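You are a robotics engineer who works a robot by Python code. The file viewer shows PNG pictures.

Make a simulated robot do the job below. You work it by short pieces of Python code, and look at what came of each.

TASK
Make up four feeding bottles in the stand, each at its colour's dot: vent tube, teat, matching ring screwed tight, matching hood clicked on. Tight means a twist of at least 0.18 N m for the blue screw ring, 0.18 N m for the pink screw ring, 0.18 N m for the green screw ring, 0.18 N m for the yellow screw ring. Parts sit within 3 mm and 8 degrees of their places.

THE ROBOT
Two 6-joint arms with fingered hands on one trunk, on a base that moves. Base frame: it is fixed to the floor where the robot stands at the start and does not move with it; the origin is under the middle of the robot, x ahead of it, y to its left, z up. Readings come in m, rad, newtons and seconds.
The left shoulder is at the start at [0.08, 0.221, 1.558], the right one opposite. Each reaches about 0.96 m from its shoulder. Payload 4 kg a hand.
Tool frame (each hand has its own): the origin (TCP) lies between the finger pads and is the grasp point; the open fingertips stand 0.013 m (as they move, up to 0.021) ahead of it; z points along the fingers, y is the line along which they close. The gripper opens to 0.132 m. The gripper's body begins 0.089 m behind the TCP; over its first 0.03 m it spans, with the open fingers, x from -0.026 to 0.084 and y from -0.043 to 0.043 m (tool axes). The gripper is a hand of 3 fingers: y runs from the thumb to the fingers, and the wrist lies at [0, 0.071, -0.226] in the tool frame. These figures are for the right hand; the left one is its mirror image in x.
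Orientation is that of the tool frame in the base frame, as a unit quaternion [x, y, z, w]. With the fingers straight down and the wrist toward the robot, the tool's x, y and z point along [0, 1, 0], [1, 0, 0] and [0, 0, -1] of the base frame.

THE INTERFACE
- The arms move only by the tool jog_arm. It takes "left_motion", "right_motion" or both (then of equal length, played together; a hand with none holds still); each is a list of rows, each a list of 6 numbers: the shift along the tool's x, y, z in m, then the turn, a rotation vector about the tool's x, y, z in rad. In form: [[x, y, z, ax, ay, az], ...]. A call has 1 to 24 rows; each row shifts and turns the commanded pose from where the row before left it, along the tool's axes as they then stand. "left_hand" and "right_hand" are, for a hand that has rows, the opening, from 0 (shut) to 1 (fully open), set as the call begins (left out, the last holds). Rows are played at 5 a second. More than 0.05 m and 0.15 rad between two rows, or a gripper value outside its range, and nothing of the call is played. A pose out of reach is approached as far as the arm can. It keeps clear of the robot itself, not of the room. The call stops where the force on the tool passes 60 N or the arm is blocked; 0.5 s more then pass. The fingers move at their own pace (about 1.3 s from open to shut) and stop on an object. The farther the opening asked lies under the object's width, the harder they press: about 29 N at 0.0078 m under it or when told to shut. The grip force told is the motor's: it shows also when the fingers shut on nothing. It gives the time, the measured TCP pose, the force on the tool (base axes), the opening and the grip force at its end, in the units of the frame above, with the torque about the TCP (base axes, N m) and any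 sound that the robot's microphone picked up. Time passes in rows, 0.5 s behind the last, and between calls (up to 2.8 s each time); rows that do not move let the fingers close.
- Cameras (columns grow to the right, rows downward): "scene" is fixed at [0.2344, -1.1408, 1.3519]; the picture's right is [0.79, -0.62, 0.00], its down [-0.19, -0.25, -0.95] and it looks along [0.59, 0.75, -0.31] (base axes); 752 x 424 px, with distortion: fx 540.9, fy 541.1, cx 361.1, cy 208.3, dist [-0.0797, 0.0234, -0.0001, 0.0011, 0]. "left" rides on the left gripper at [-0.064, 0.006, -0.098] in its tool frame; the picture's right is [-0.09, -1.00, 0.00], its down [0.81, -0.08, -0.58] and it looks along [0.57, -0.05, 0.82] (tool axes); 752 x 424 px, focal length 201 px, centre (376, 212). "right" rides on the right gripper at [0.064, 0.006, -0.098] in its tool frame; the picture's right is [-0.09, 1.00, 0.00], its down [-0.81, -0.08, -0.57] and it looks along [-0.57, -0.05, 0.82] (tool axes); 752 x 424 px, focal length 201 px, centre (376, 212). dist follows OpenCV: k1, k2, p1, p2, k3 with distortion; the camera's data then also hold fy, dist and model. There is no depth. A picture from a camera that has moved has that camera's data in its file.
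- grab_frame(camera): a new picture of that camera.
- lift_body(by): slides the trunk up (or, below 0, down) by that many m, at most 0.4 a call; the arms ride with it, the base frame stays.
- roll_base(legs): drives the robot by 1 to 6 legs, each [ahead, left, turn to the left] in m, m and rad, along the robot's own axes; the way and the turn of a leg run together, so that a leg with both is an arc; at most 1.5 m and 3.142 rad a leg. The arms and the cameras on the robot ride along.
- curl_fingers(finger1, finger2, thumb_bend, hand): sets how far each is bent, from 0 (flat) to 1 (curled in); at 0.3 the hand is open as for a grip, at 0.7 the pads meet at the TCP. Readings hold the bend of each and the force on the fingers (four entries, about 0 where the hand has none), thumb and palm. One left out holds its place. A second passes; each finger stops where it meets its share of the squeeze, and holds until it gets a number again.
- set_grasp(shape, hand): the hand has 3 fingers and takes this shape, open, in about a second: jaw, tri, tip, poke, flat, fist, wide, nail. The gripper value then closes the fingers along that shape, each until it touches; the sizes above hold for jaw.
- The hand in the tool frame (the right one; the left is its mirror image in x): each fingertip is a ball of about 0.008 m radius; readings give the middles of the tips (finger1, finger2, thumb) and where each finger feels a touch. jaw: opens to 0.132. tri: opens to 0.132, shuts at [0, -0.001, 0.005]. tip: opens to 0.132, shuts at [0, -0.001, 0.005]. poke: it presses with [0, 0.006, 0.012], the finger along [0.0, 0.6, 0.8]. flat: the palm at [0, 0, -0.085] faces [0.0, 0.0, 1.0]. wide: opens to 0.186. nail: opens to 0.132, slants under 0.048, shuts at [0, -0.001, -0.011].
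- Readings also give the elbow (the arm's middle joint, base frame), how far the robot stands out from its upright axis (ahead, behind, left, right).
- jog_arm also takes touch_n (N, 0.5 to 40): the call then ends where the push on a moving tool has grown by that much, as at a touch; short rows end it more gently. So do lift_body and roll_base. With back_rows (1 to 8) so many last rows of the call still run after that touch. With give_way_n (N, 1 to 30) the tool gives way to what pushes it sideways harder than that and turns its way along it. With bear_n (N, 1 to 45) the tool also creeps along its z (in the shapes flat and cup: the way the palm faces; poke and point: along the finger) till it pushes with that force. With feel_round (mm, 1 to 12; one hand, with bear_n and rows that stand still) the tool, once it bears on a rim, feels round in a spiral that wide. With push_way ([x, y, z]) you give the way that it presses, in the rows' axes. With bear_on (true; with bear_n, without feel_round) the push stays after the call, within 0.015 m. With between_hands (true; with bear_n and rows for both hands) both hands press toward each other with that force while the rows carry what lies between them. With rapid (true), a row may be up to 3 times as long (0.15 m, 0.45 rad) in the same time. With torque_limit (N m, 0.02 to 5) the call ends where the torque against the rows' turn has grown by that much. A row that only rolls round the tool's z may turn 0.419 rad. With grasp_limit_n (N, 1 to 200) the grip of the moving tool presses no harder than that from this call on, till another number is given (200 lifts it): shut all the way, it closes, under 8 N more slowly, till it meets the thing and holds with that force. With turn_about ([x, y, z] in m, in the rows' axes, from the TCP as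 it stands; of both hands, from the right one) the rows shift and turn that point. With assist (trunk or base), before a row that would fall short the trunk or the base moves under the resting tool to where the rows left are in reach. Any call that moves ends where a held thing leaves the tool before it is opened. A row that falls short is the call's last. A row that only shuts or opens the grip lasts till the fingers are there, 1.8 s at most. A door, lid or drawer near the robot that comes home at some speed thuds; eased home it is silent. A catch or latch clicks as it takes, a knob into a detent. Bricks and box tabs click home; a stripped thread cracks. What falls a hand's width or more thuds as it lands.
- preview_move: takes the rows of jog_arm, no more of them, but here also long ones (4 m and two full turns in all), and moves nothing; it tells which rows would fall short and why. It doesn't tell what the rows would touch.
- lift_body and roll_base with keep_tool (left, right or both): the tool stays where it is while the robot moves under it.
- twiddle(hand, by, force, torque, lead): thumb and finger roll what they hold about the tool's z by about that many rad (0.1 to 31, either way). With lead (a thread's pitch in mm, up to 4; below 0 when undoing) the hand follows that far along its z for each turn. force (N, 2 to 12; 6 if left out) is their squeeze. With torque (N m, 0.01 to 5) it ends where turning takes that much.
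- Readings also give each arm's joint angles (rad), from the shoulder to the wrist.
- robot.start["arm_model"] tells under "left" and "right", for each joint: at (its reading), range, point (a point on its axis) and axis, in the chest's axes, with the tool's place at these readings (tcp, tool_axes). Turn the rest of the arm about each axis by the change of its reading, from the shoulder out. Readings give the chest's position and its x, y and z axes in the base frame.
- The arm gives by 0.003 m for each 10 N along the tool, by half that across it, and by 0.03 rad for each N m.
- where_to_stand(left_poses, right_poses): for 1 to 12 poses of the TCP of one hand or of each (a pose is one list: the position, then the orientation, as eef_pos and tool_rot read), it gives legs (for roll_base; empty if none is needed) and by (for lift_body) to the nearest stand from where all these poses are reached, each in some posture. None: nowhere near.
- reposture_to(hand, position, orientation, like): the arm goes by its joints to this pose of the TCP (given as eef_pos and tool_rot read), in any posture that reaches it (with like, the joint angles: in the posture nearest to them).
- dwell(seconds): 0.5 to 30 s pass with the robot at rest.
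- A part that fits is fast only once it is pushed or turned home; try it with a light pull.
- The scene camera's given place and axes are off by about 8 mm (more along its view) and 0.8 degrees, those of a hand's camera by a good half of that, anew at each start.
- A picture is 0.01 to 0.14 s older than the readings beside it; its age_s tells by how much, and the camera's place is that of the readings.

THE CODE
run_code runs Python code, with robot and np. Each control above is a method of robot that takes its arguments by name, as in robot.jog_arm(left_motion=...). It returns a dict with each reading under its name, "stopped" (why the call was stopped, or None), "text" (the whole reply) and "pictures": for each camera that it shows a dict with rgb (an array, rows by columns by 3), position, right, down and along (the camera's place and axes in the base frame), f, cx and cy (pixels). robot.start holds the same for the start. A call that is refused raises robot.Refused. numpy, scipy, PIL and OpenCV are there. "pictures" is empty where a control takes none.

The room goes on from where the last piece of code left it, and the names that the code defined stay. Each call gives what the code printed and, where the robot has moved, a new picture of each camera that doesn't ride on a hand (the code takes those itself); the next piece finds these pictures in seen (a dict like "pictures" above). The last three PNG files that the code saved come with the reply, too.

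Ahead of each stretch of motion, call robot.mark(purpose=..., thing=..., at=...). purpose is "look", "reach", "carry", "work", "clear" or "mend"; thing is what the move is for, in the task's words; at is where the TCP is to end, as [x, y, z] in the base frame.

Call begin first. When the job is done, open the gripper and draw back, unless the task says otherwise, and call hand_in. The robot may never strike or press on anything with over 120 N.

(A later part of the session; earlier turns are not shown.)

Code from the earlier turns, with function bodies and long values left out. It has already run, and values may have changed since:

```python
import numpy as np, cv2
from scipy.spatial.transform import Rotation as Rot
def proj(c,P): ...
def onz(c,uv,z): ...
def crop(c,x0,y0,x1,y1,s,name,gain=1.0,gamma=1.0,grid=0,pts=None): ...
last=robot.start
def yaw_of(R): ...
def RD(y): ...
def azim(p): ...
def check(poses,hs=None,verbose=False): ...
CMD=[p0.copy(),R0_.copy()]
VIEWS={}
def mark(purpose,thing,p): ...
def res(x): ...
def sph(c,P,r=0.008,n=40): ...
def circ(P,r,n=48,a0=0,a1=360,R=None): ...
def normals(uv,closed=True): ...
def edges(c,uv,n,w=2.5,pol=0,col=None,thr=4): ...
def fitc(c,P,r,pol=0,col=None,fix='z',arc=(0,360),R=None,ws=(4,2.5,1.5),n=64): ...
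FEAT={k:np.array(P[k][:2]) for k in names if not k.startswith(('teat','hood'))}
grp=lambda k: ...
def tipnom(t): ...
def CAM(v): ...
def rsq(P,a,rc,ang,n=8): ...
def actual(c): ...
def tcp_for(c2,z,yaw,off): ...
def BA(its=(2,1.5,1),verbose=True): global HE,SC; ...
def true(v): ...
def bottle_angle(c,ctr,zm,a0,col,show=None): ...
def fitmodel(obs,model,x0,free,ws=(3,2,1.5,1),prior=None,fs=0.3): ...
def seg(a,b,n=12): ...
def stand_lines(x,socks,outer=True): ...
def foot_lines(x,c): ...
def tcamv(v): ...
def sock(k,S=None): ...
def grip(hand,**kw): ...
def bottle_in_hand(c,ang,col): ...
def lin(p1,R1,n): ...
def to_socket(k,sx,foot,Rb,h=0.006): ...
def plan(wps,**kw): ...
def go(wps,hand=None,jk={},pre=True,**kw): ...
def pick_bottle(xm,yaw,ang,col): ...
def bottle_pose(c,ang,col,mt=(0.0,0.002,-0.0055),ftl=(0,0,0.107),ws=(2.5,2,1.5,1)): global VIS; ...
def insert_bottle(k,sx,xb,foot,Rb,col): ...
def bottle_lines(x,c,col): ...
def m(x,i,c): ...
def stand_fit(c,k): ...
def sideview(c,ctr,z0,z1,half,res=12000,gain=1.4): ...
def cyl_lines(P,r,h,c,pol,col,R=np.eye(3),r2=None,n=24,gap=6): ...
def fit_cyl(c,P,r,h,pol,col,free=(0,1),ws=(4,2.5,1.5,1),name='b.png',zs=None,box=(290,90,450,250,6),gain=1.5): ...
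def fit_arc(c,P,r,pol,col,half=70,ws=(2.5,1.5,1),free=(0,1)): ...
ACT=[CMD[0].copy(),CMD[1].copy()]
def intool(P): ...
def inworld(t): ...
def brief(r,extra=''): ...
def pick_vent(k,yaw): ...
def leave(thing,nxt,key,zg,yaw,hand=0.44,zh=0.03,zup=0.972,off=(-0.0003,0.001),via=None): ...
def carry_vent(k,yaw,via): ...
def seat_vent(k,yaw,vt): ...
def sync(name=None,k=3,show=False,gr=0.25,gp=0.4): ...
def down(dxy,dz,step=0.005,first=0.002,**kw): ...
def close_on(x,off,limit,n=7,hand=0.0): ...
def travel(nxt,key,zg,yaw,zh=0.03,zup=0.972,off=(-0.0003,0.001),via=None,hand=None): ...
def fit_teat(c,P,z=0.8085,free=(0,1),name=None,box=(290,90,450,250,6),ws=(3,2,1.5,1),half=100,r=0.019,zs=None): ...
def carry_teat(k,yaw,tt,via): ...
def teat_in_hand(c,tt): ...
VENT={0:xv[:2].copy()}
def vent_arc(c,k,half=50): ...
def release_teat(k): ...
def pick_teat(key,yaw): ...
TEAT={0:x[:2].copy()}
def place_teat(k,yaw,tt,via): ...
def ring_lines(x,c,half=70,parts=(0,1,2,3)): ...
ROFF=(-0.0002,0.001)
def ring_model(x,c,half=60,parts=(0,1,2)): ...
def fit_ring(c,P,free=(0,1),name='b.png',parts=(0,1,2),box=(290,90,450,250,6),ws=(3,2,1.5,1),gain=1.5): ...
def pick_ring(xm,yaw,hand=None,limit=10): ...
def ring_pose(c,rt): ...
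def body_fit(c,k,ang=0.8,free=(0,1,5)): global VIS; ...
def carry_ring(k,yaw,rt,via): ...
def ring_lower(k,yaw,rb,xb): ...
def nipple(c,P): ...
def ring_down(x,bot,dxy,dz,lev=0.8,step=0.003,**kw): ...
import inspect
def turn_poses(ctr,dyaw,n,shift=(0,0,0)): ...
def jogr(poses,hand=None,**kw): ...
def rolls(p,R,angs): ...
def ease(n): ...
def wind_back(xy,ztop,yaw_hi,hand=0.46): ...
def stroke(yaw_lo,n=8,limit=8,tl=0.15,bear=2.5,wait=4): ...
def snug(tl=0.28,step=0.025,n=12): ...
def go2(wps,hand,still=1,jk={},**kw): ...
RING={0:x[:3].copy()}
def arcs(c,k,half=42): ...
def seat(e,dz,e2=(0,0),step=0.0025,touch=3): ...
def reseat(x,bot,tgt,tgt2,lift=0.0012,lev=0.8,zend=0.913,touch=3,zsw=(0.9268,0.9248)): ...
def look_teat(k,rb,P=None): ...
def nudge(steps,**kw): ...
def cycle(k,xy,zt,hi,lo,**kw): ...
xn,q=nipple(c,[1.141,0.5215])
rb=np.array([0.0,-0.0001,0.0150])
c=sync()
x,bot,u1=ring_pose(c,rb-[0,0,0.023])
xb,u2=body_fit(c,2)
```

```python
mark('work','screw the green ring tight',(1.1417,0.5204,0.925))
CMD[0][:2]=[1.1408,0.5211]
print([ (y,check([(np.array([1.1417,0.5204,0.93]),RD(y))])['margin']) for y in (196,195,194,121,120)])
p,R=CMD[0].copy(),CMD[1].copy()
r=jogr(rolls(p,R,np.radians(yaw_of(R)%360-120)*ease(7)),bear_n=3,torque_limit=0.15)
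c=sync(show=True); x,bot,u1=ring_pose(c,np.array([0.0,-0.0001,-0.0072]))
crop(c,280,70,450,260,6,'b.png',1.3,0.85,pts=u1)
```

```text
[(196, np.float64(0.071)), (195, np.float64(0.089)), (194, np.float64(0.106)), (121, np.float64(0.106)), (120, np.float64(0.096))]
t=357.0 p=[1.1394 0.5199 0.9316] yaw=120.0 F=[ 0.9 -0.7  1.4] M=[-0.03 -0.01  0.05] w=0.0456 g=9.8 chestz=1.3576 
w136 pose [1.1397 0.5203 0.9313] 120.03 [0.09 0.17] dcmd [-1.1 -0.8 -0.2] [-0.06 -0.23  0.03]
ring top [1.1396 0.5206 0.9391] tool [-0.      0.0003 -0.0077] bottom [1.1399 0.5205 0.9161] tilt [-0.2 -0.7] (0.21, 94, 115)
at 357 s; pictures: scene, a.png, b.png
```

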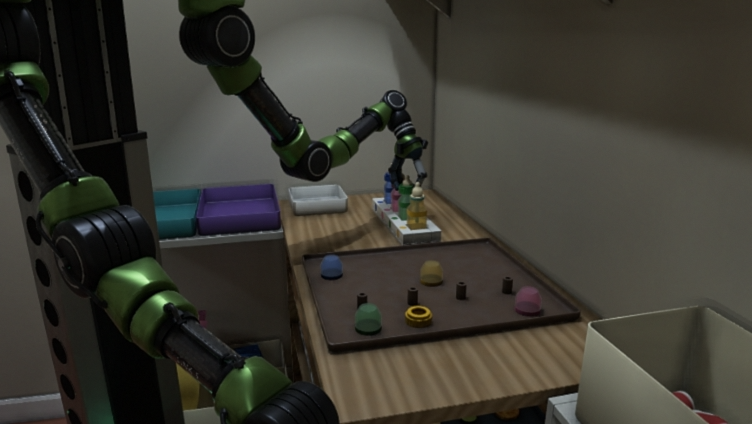

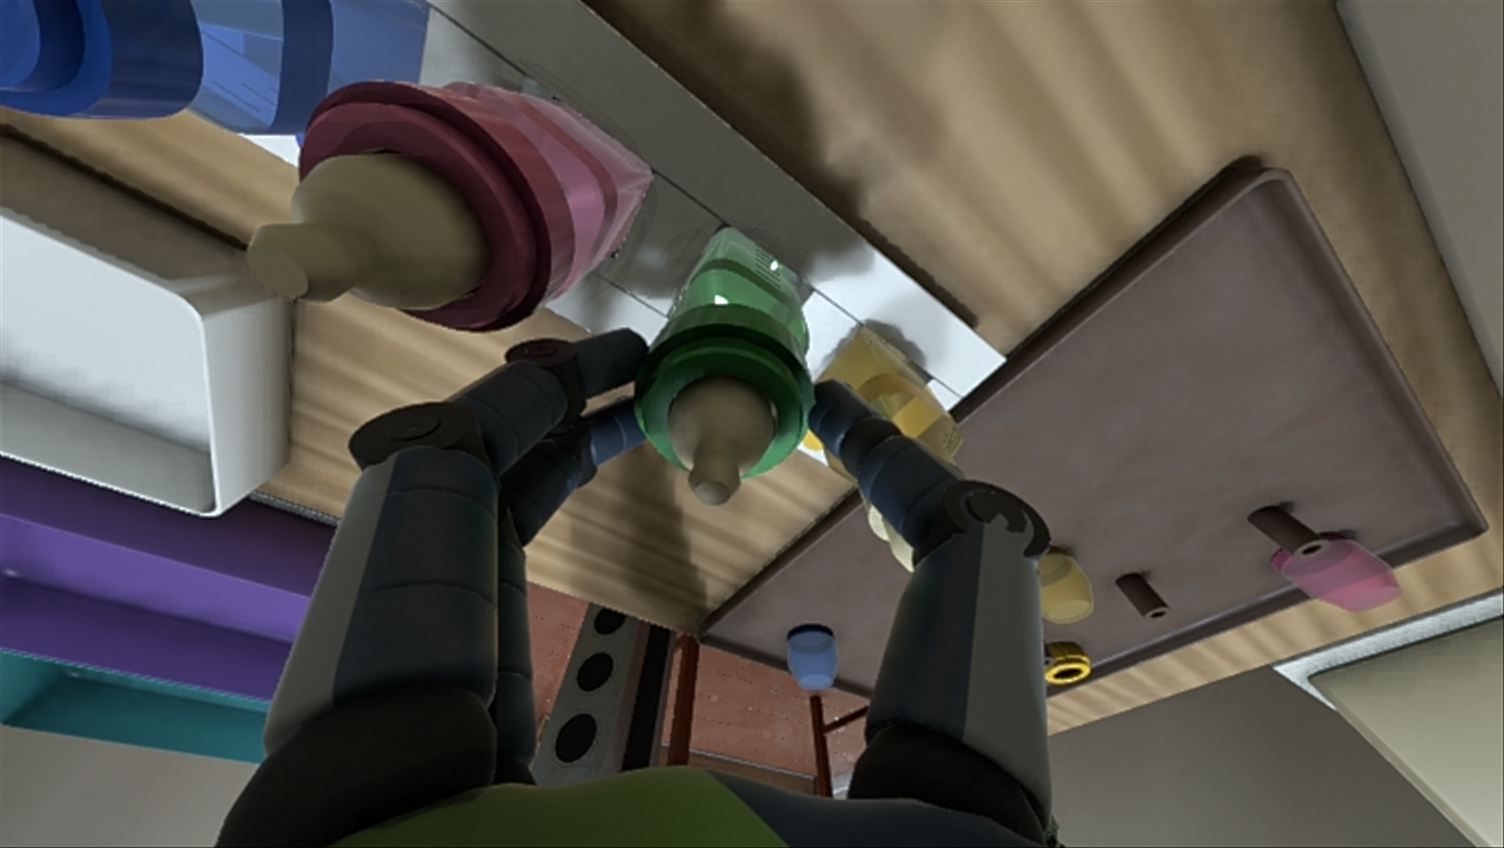

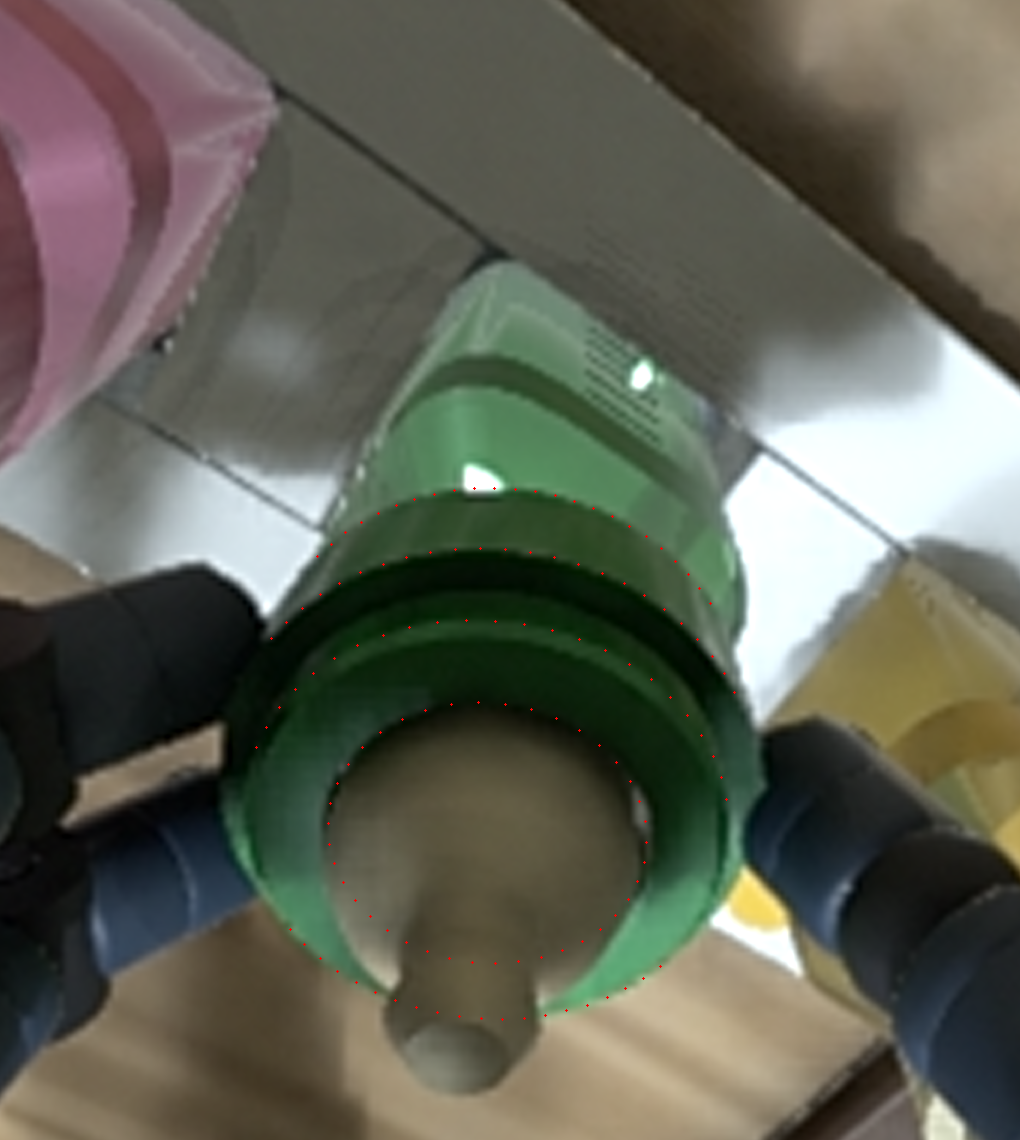

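```python
def cycle(k,xy,zt,hi,lo,**kw):
    CMD[0][2]=ACT[0][2]-0.0004
    wind_back(xy,zt,hi)
    r=stroke(lo,**kw); c=sync(gp=0.5); x,bot,u1=ring_pose(c,intool([*ACT[0][:2],zt-0.001]))
    crop(c,280,70,450,260,6,'b.png',1.3,0.85,pts=u1); return r,x
zt=0.9391; CMD[0][:2]=ACT[0][:2]+[0.0003,0.0002]
for i in range(6):
    r,x=cycle(2,(1.1415,0.5204),zt,195,120,n=6); zt=0.5*(x[2]+zt-0.00083)
    if r['stopped'] or abs(r['left_wrist_torque'][2])>0.11: break
```

```text
t=359.8 p=[1.1406 0.5225 0.9306] yaw=195.3 F=[-0.3 -0.  -0.6] M=[ 0.01 -0.    0.05] w=0.06 g=0.1 chestz=1.3576 
t=363.5 p=[1.1416 0.5204 0.9288] yaw=119.9 F=[-0.8 -1.4  3. ] M=[-0.    0.01  0.04] w=0.0458 g=7.7 chestz=1.3576 
w137 pose [1.142  0.5202 0.9295] 119.95 [-0.01 -0.29] dcmd [ 0.5 -0.2 -1.6] [-0.29  0.01 -0.05]
ring top [1.1413 0.5207 0.9385] tool [ 0.0003  0.0008 -0.0091] bottom [1.1414 0.5207 0.9155] tilt [-0.1 -0.2] (0.16, 86, 110)
t=366.3 p=[1.1427 0.5217 0.9294] yaw=195.2 F=[ 0.1  0.8 -0.3] M=[-0.01  0.   -0.01] w=0.06 g=0.0 chestz=1.3576 
t=370.4 p=[1.1429 0.521  0.9279] yaw=120.2 F=[ 0.6 -1.6  0.9] M=[-0.02 -0.01  0.  ] w=0.0465 g=8.3 chestz=1.3576 
w138 pose [1.1431 0.5215 0.9277] 120.21 [0.04 0.  ] dcmd [ 1.6  1.1 -2.7] [ 0.   -0.04  0.21]
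ring top [1.1427 0.522  0.9377] tool [ 0.0001  0.0006 -0.0099] bottom [1.1428 0.5219 0.9147] tilt [-0.1 -0.2] (0.25, 98, 119)
t=373.2 p=[1.1411 0.5205 0.9283] yaw=195.4 F=[-0.6  0.1  0. ] M=[-0.01 -0.02  0.03] w=0.0602 g=0.1 chestz=1.3576 
t=377.0 p=[1.1415 0.5191 0.9266] yaw=120.3 F=[ 1.1 -0.6  0.9] M=[-0.04  0.    0.03] w=0.0467 g=7.8 chestz=1.3576 
w139 pose [1.1408 0.5201 0.9278] 120.25 [-0.15  0.09] dcmd [-0.7 -0.3 -1.8] [0.09 0.15 0.25]
ring top [1.1404 0.5207 0.9372] tool [ 0.0001  0.0007 -0.0094] bottom [1.1407 0.5205 0.9142] tilt [-0.3 -0.6] (0.24, 96, 120)
t=379.8 p=[1.1414 0.5207 0.9306] yaw=195.2 F=[-0.1 -0.6 -0.3] M=[-0.01 -0.04 -0.04] w=0.0598 g=0.1 chestz=1.3576 
t=383.6 p=[1.1427 0.5194 0.9276] yaw=120.2 F=[-0.4 -0.3  1.2] M=[-0.   -0.02  0.02] w=0.0467 g=8.2 chestz=1.3576 
w140 pose [1.1426 0.5196 0.9285] 120.17 [-0.28 -0.3 ] dcmd [ 1.1 -0.8 -0.5] [-0.3   0.28  0.17]
ring top [1.142  0.5198 0.9366] tool [ 0.0004  0.0004 -0.0081] bottom [1.1421 0.5197 0.9136] tilt [-0.3 -0.1] (0.21, 88, 107)
t=386.4 p=[1.1426 0.5207 0.9289] yaw=195.1 F=[-0.1 -0.   0.3] M=[-0.01  0.04  0.01] w=0.0601 g=0.1 chestz=1.3576 
t=390.3 p=[1.1414 0.5205 0.9275] yaw=120.1 F=[ 0.7 -0.7  2. ] M=[0.01 0.02 0.04] w=0.0474 g=8.2 chestz=1.3576 
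w141 pose [1.1421 0.5206 0.928 ] 120.12 [0.03 0.12] dcmd [ 0.6  0.2 -0.4] [ 0.12 -0.03  0.12]
ring top [1.1416 0.5209 0.9356] tool [ 0.0003  0.0006 -0.0075] bottom [1.1416 0.521  0.9126] tilt [ 0.2 -0.1] (0.19, 93, 105)
t=393.1 p=[1.1422 0.5214 0.9273] yaw=195.1 F=[-0.   0.1 -0.3] M=[ 0.02 -0.04 -0.04] w=0.0602 g=0.1 chestz=1.3576 
t=396.9 p=[1.1412 0.5207 0.9257] yaw=120.0 F=[ 0.7 -0.1  1.9] M=[-0.05 -0.05  0.04] w=0.0472 g=8.0 chestz=1.3576 
w142 pose [1.1422 0.5205 0.9254] 120.03 [ 0.13 -0.01] dcmd [ 0.7  0.1 -2.2] [-0.01 -0.13  0.03]
ring top [1.1412 0.5209 0.9342] tool [ 0.0006  0.0008 -0.0088] bottom [1.1416 0.5208 0.9112] tilt [-0.2 -0.9] (0.23, 83, 110)
at 397 s; pictures: scene, b.png
```

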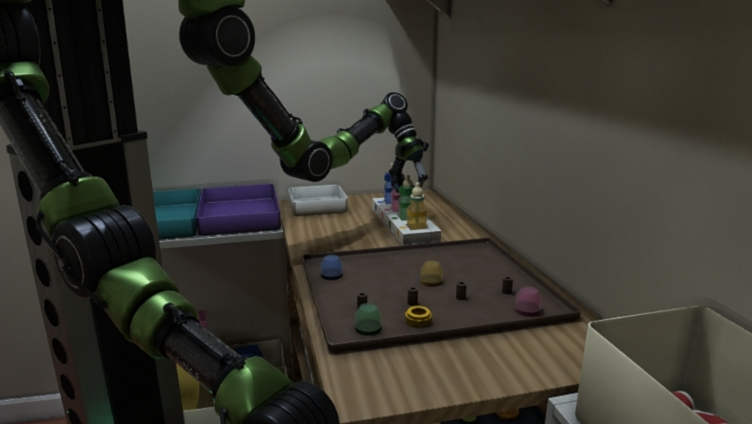

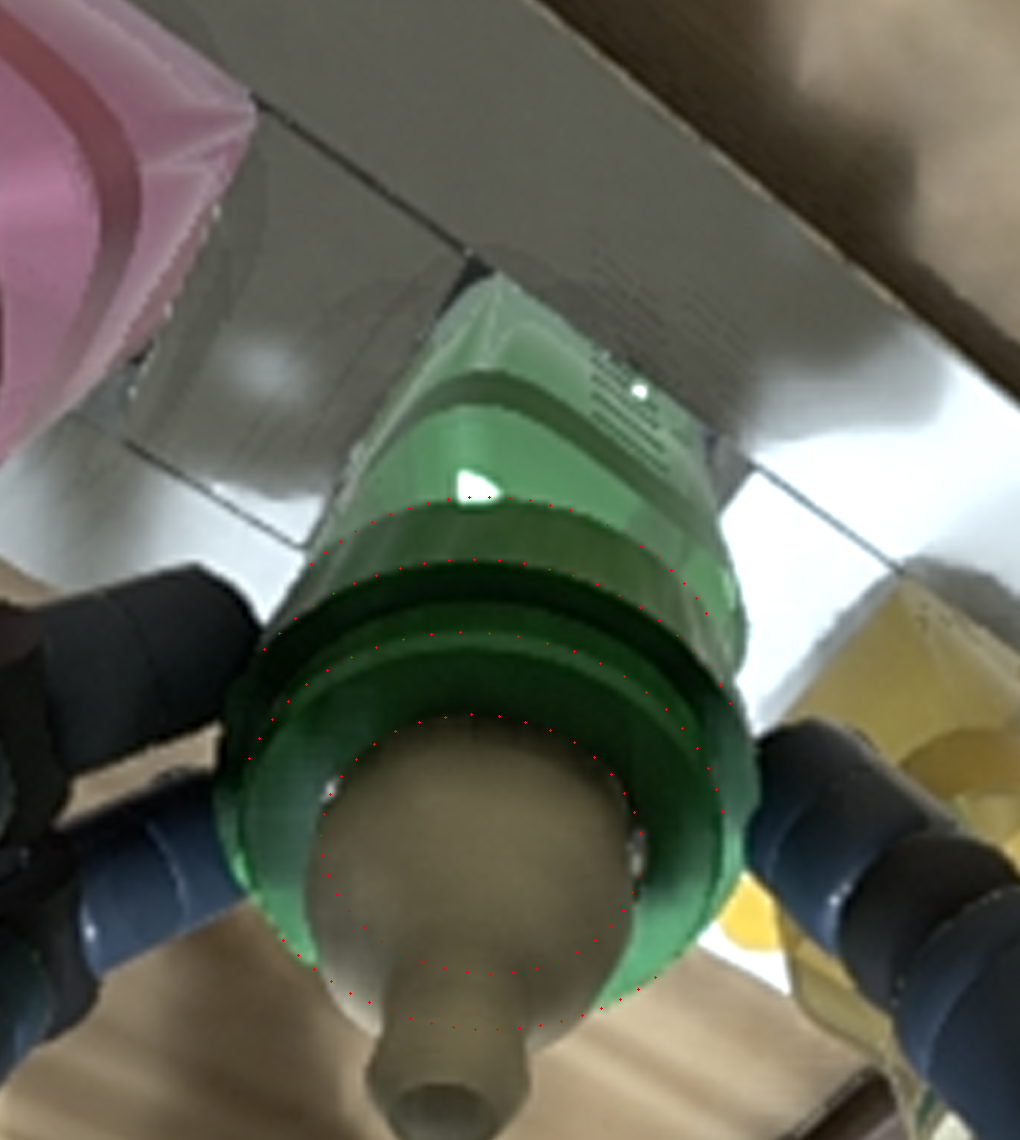

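```python
r,x=cycle(2,(1.1415,0.5204),zt,195,120,n=15,limit=12,tl=0.25,bear=2); zt=x[2]
if r['stopped']:
    r=snug(n=8); c=sync(); x,bot,u1=ring_pose(c,intool(x[:3])); crop(c,280,70,450,260,6,'b.png',1.3,0.85,pts=u1); RING[2]=x[:3].copy()
print(azim(FEAT['ring_yellow']), [(y,check([(np.array([1.0069,-0.016,z]),RD(y)) for z in (0.822,0.9,0.95)])['margin']) for y in (80,90,100,110,120,130)])
```

```text
t=399.7 p=[1.1413 0.5211 0.9266] yaw=195.2 F=[-0.2  0.4  0.2] M=[ 0.02 -0.02  0.02] w=0.0597 g=0.0 chestz=1.3576 
t=404.4 p=[1.1414 0.5203 0.9247] yaw=148.1 F=[ 0.5 -0.3  2.1] M=[-0.04  0.01 -0.01] w=0.0472 g=12.4 chestz=1.3576 
   | stopped in row 15 (left hand): the torque grew by the amount asked; the commanded pose is now the measured one
w143 pose [1.1417 0.5206 0.9252] 148.13 [-0.13  0.05] dcmd [ 0.2  0.2 -1.3] [ 0.09  0.11 28.13]
ring top [1.1419 0.5218 0.9345] tool [-0.0011  0.0005 -0.0093] bottom [1.1422 0.5216 0.9115] tilt [-0.4 -0.8] (0.2, 90, 103)
t=405.7 p=[1.1408 0.519  0.9249] yaw=145.0 F=[-1.6 -0.9 -0.3] M=[0.03 0.05 0.17] w=0.0472 g=12.4 chestz=1.3576 
   | stopped in row 4 (left hand): the torque grew by the amount asked; the commanded pose is now the measured one
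w144 pose [1.1414 0.5192 0.9248] 145.08 [-0.37 -0.12] dcmd [-0.3 -1.4 -0.4] [-0.14  0.25  8.4 ]
ring top [1.1418 0.5204 0.9341] tool [-0.0011  0.0005 -0.0093] bottom [1.142  0.5203 0.9111] tilt [-0.3 -0.5] (0.19, 85, 101)
(np.float64(-36.66758577003748), np.float64(0.4559594919775383)) [(80, np.float64(0.146)), (90, np.float64(0.228)), (100, np.float64(0.303)), (110, np.float64(0.367)), (120, np.float64(0.232)), (130, np.float64(0.075))]
at 406 s; pictures: scene, b.png
```

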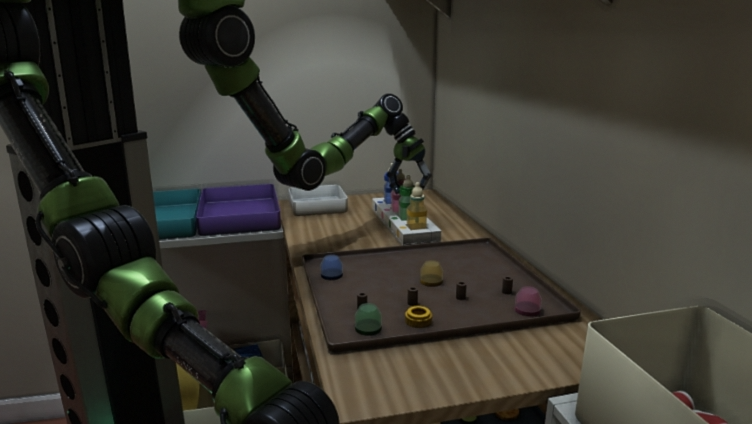

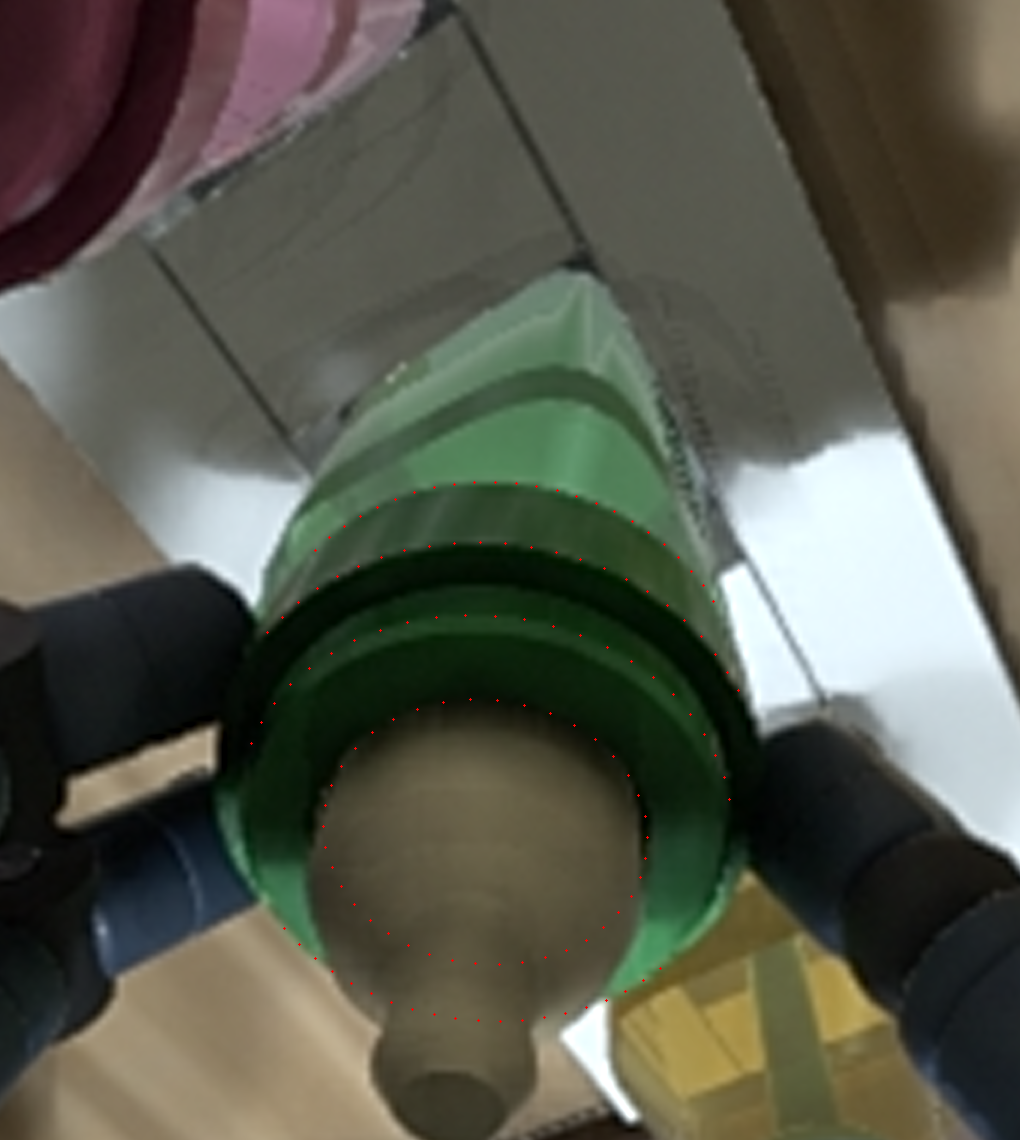

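```python
CMD[0],CMD[1]=ACT[0].copy(),Rot.from_euler('z',-0.4,degrees=True).as_matrix()@ACT[1]
g=tcp_for(FEAT['ring_yellow'],0.866,120,ROFF); p=CMD[0]; y0=yaw_of(CMD[1])%360
wps=[(p[0],p[1],1.005,y0),(1.11,0.34,1.0,140),(g[0]+0.004,g[1]+0.02,g[2]+0.035,120),g]
ps=plan(wps,blend=[0.02,0.05,0.025]); print(np.array([np.r_[a,yaw_of(b)] for a,b in ps]))
mark('reach','yellow screw ring',(g[0],g[1],0.822))
r=go2(wps,0.52,blend=[0.02,0.05,0.025])
c=sync(show=True); xm,q=fit_ring(c,[*FEAT['ring_yellow'],0.829],ws=(5,3,2,1.5,1)); print(xm,q,intool(xm))
```

```text
[[  1.1414   0.5192   0.9375 144.6766]
 [  1.1414   0.5192   0.9637 144.6766]
 [  1.1403   0.5126   1.0012 144.5048]
 [  1.1327   0.4696   1.0036 143.3832]
 [  1.1251   0.426    1.0024 142.2456]
 [  1.1174   0.3825   1.0011 141.0995]
 [  1.1085   0.3393   0.9968 139.585 ]
 [  1.0975   0.2975   0.9875 137.475 ]
 [  1.0856   0.2566   0.9755 135.0501]
 [  1.0736   0.2157   0.9635 132.6231]
 [  1.0616   0.1748   0.9515 130.1962]
 [  1.0496   0.134    0.9395 127.7692]
 [  1.0376   0.0931   0.9274 125.3422]
 [  1.0257   0.0525   0.9155 122.932 ]
 [  1.0157   0.0183   0.905  120.9241]
 [  1.0102  -0.0029   0.8887 120.0745]
 [  1.0081  -0.0126   0.8735 120.    ]
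 [  1.0072  -0.0169   0.866  120.    ]]
{'margin': np.float64(0.149), 'forearm_low': np.float64(1.0), 'dq': np.float64(0.12), 'n': 19}
t=411.5 p=[ 1.0094 -0.0168  0.8645] yaw=120.1 F=[-0.7  0.2  0.1] M=[0.04 0.01 0.  ] w=0.0672 g=0.1 chestz=1.3561 
w145 pose [ 1.0099 -0.0168  0.8653] 120.06 [0.17 0.17] dcmd [ 2.7  0.1 -0.7] [ 0.17 -0.17  0.06]
[ 1.008  -0.0167  0.829 ] (0.23, 66, 80) [0.0017 0.001  0.0363]
at 412 s; pictures: scene, a.png, b.png
```

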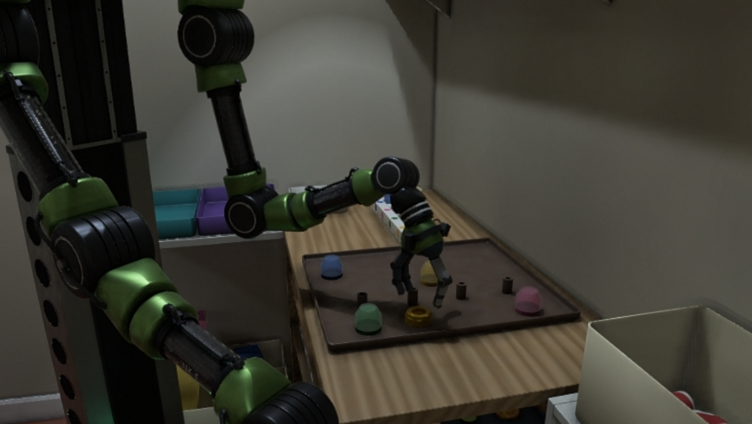

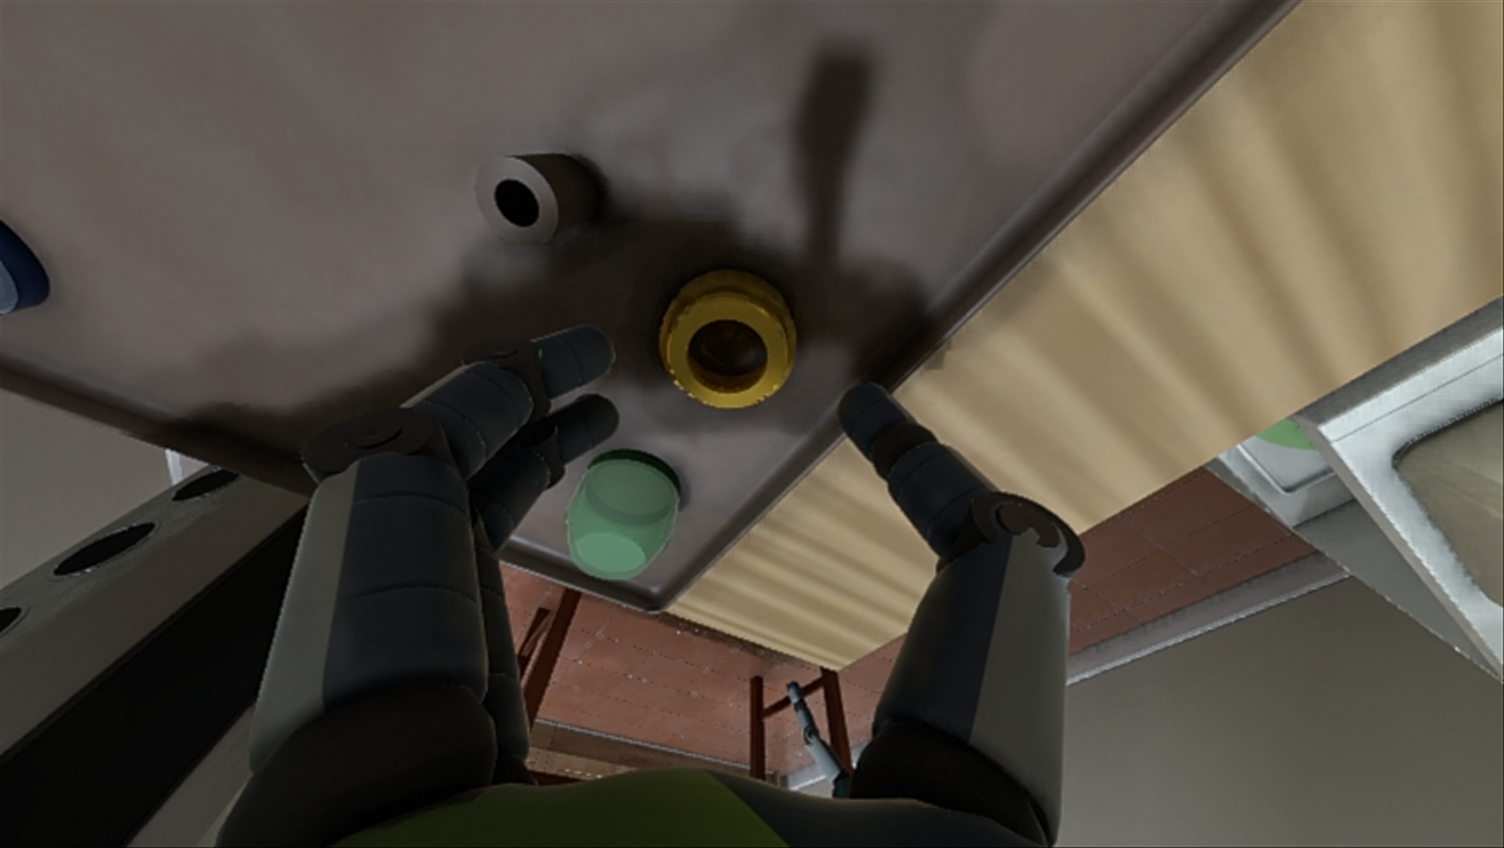

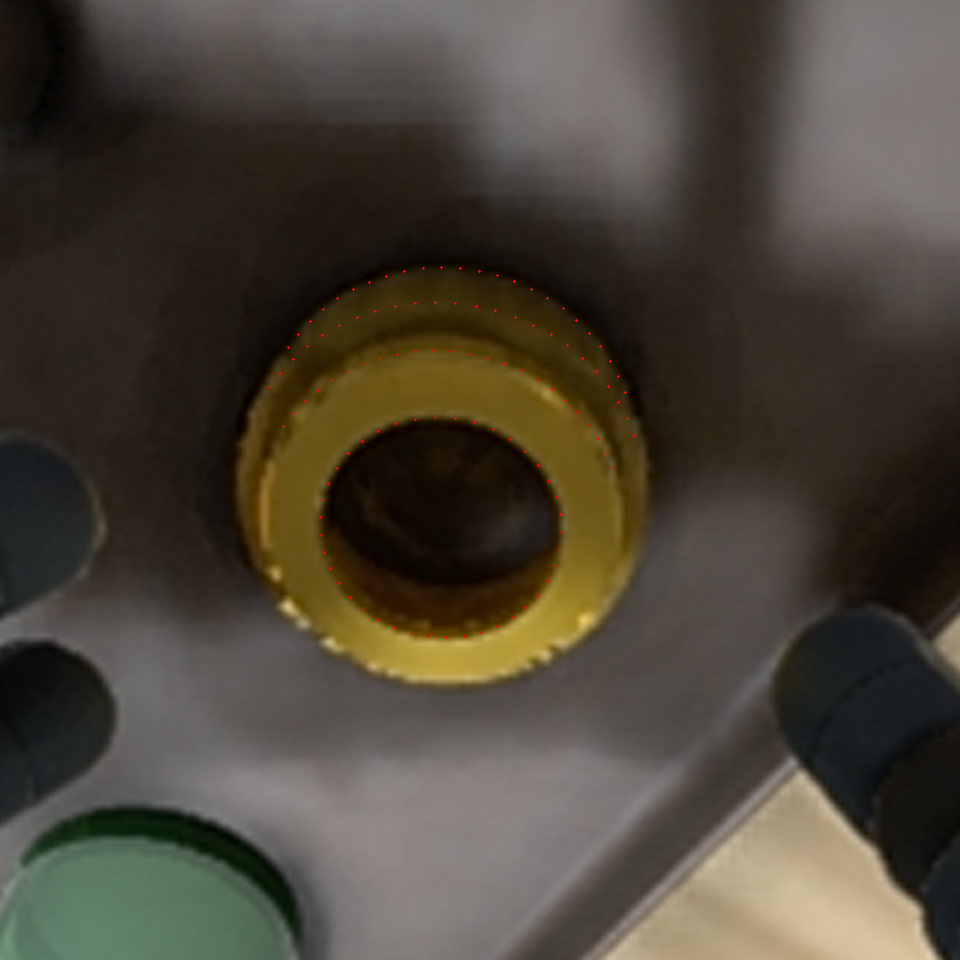

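```python
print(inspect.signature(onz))
for uv in [(444,187),(410,219),(430,200)]: print('inner foot',onz(c,uv,0.806),onz(c,uv,0.818))
for uv in [(447,194),(420,219)]: print('outer top',onz(c,uv,0.812),onz(c,uv,0.82))
g=tcp_for(xm,0.822,120,ROFF); print('thumb centre',np.array(g[:3])+RD(120)@[0,-0.0425,0.004])
crop(c,380,150,500,260,8,'a.png',1.8,0.8,grid=10)
```

```text
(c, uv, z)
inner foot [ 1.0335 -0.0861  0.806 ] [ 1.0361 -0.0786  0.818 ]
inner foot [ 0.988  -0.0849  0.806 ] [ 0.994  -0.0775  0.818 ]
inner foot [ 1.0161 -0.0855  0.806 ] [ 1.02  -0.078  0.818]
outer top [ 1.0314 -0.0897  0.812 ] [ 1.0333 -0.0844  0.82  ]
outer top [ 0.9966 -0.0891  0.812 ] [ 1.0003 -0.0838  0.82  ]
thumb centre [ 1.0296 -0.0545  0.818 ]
at 412 s; pictures: a.png
```

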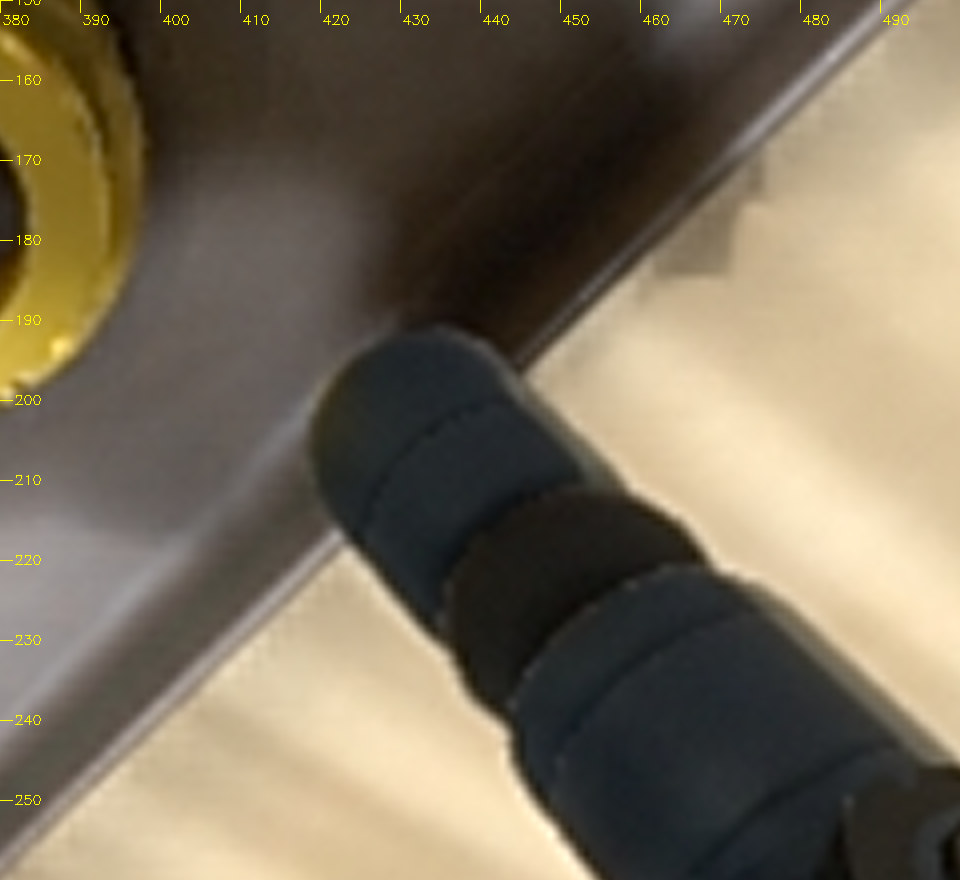

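```python
CMD[0]=ACT[0]+[-0.0004,0,0.0002]
rt=pick_ring(xm,120)
c=CAM(list(VIEWS)[-1]); xa,q=fit_arc(c,[*xm[:2],0.806],0.0265,0,None,half=55,ws=(2,1.5,1)); print(xa,q,intool(xa))
x,bot,u1=ring_pose(c,rt); crop(c,280,70,450,260,6,'a.png',1.6,0.85,pts=u1)
rt=intool(xa)-[0,0,0.023]
assert abs(rt[0])<0.003 and abs(rt[1]-0.001)<0.002 and -0.011<rt[2]<-0.005
x,bot,xt,xb=carry_ring(3,185,rt,[0.90,(1.10,0.31,1.003,160)])
```

```text
{'margin': np.float64(0.314), 'forearm_low': np.float64(1.002), 'dq': np.float64(0.04), 'n': 4}
t=412.8 p=[ 1.0081 -0.0145  0.8223] yaw=120.1 F=[-0.3  0.1  0.6] M=[0.   0.01 0.05] w=0.0672 g=0.0 chestz=1.3561 
w146 pose [ 1.0082 -0.0145  0.8214] 120.02 [0.19 0.19] dcmd [-0.2  3.2 -0.6] [ 0.19 -0.19  0.02]
before closing [ 1.0083 -0.016   0.829 ] (0.31, 48, 79) [ 0.0006 -0.0014 -0.0076]
correction [ 0.8 -2.4 -0.4]
t=415.2 p=[ 1.0069 -0.0161  0.8215] yaw=120.1 F=[-0.  -0.1  1.3] M=[ 0.    0.04 -0.01] w=0.0468 g=10.2 chestz=1.3561 
[4.9, 5.0, 0.0, 0.0, 9.8, 0.0] [[-0.0119, 0.0304, 0.005], [0.0125, 0.0312, 0.0045], [-0.0001, -0.0312, 0.0028]]
w147 pose [ 1.0074 -0.0163  0.8208] 120.11 [0.15 0.22] dcmd [-1.2  0.7 -1. ] [ 0.17 -0.11  0.1 ]
held [ 1.0069 -0.0154  0.8304] (0.19, 67, 81) [-0.      0.001  -0.0096]
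[ 1.0064 -0.0157  0.806   0.0265] (0.11, 36, 36) [0.0007 0.0009 0.0148]
ring top [ 1.0061 -0.0158  0.8283] tool [ 0.0009  0.0011 -0.0075] bottom [ 1.0063 -0.0158  0.8053] tilt [ 0.1 -0.4] (0.18, 94, 109)
{'margin': np.float64(0.09), 'forearm_low': np.float64(0.997), 'dq': np.float64(0.1), 'n': 17}
t=419.8 p=[1.1427 0.4383 0.9792] yaw=185.1 F=[ 0.1  0.8 -0.2] M=[ 0.02 -0.   -0.02] w=0.047 g=10.4 chestz=1.3571 
w148 pose [1.1431 0.4389 0.9786] 185.09 [-0.21 -0.2 ] dcmd [-0.2  0.8 -1.2] [-0.2   0.21  0.09]
ring top [1.1422 0.4374 0.9849] tool [ 0.0014  0.001  -0.0064] bottom [1.1423 0.4376 0.9619] tilt [ 0.5 -0.4] (0.22, 100, 123)
teat [1.1416 0.4385 0.928  0.0191] (0.29, 11, 16) was [1.1427 0.4374] mouth [1.1422 0.4373]
bottle by its band [1.1432 0.4372] 1.2 (0.29, 23, 30)
at 420 s; pictures: scene, a.png, b.png
```

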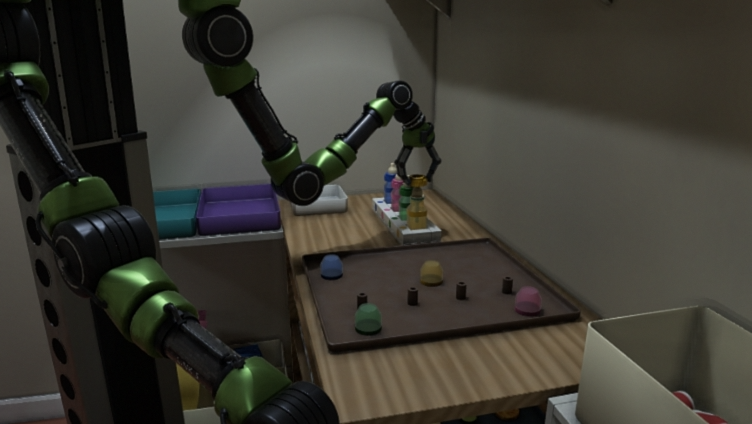

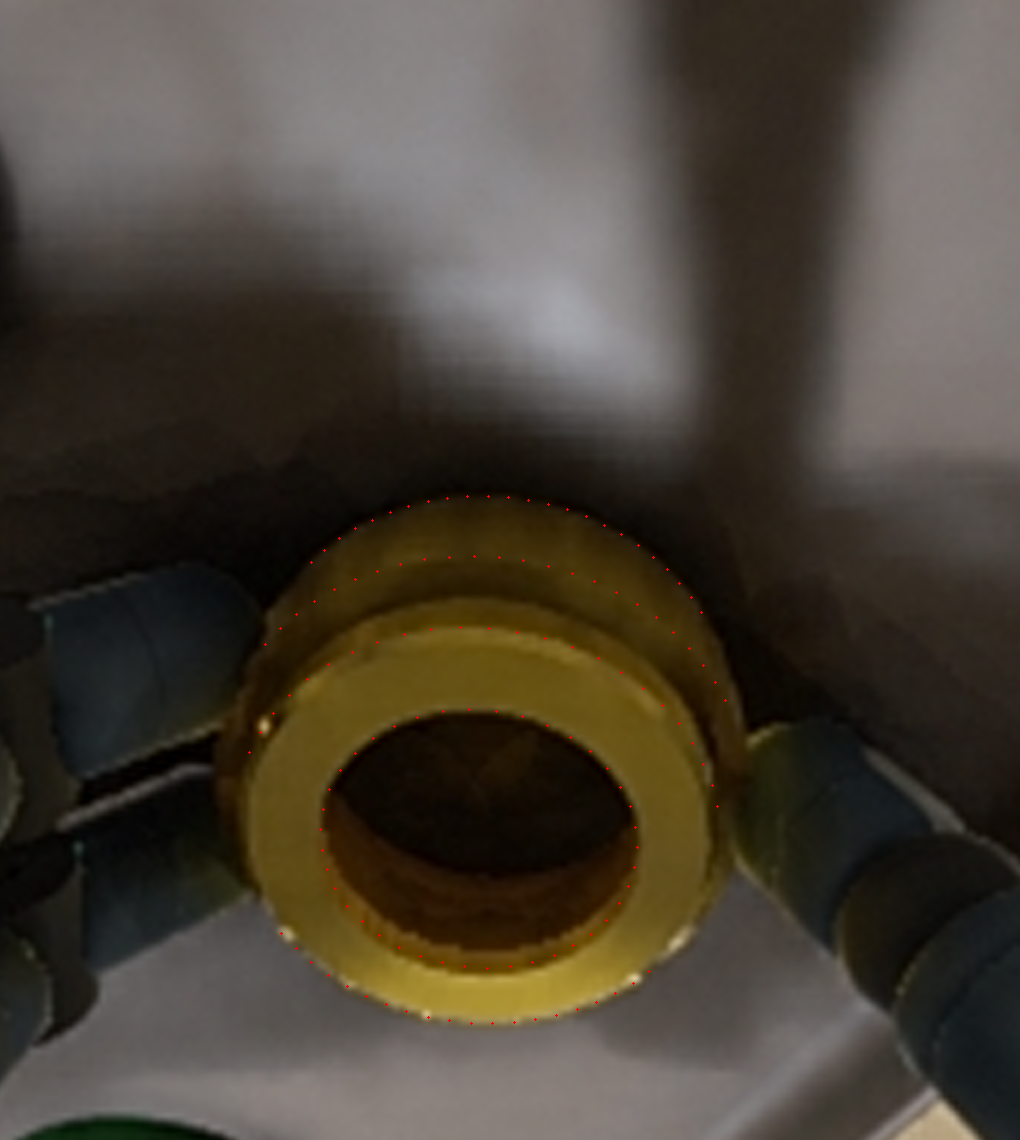

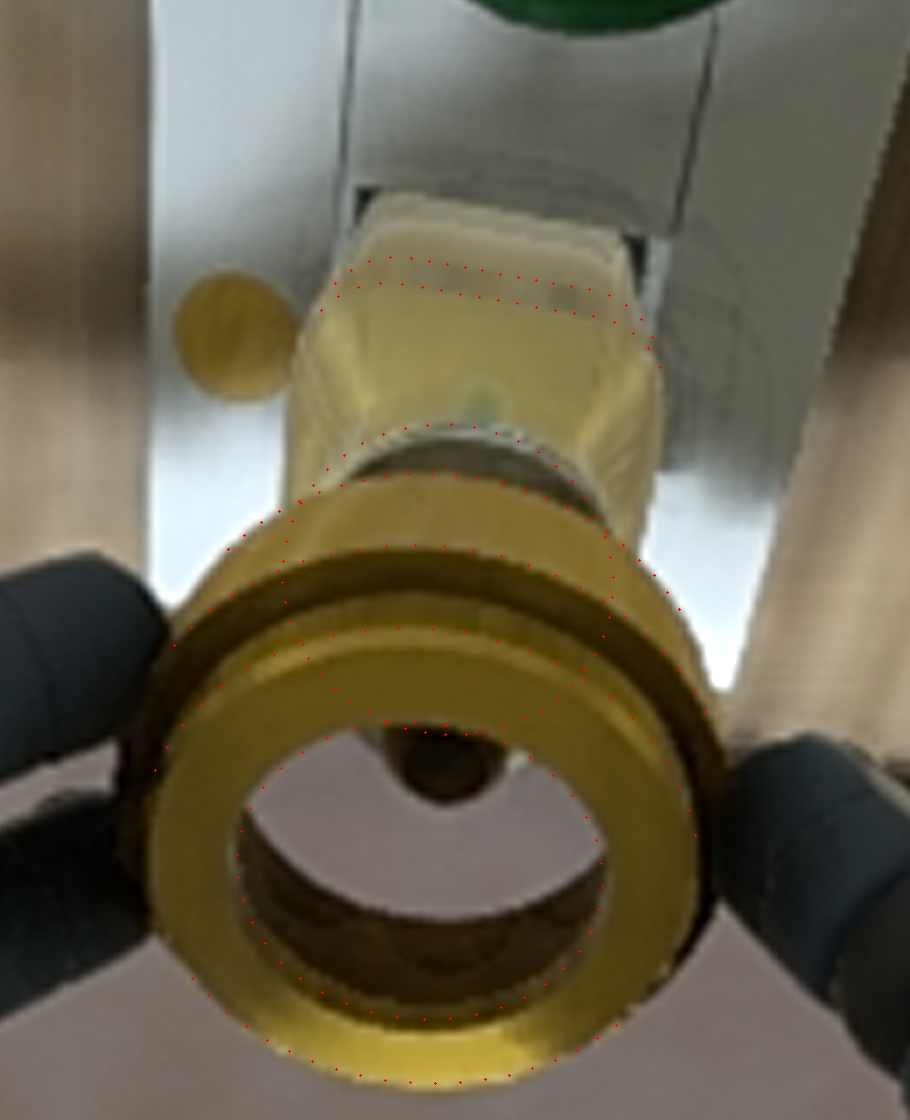

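```python
c=CAM(list(VIEWS)[-1])
xt,q=fit_arc(c,[*TEAT[3],0.9305],0.0191,-1,None,half=42,ws=(2,1.5,1)); print(xt,q,VENT[3])
print('green for comparison',fit_arc(CAM('w131'),[*TEAT[2],0.9305],0.0191,-1,None,half=45,ws=(2,1.5,1)))
print('pink for comparison',fit_arc(CAM('w109'),[1.1418,0.6029,0.9305],0.0191,-1,None,half=42,ws=(1.5,1)))
d=c['position']-xt[:3]; a=np.degrees(np.arctan2(d[1],d[0]))
crop(c,338,132,394,166,24,'a.png',1.3,0.85,pts=proj(c,circ(xt[:3],xt[3],36,a-45,a+45)))
rb=np.array([0.0010,0.0009,0.0155]); print(inworld(rb))
```

```text
[1.143  0.438  0.9305 0.0191] (0.1, 36, 36) [1.144  0.4367]
green for comparison (array([1.1411, 0.5214, 0.9305, 0.0191]), (0.1, 36, 36))
pink for comparison (array([1.1421, 0.6024, 0.9305, 0.0191]), (0.09, 36, 36))
[1.1422 0.4378 0.9631]
at 420 s; pictures: a.png
```

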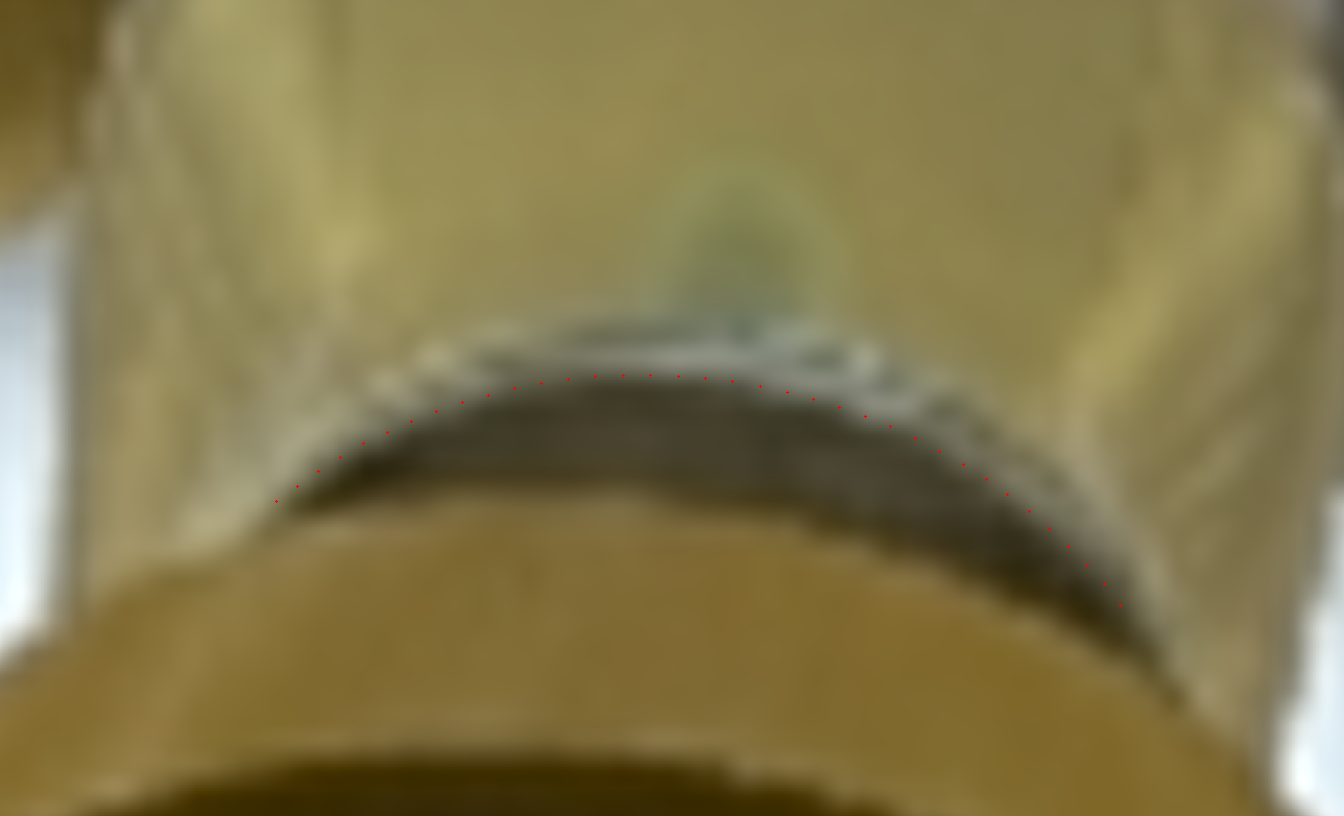

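```python
CMD[0][:2]=ACT[0][:2]; CMD[0][2]=0.9790
r=nudge([(0.0009,-0.0002,-0.008),(0,0,-0.012),(0,0,-0.008),(0,0,-0.003)]); zc=CMD[0][2]
x,bot,e=look_teat(3,rb,[1.143,0.438]); print(zc)
```

```text
t=421.1 p=[1.1437 0.437  0.948 ] yaw=185.1 F=[-0.4  0.1 -0.9] M=[-0.01 -0.02  0.  ] w=0.047 g=10.5 chestz=1.3571 
w149 pose [1.1438 0.4369 0.9482] 185.14 [-0.21 -0.23] dcmd [-0.2 -1.8  0.2] [-0.17  0.16  0.12]
ring top [1.1429 0.4358 0.9556] tool [ 0.001   0.001  -0.0074] bottom [1.143  0.4359 0.9326] tilt [ 0.1 -0.3] (0.19, 90, 119)
nipple [1.1435 0.437  0.964 ] (0.19, 18, 21) ring bottom [1.1429 0.4358 0.9327] teat-ring mm [0.58 1.25] in tool [-1.19 -0.69 -0.01]
0.948
at 421 s; pictures: scene, b.png
```

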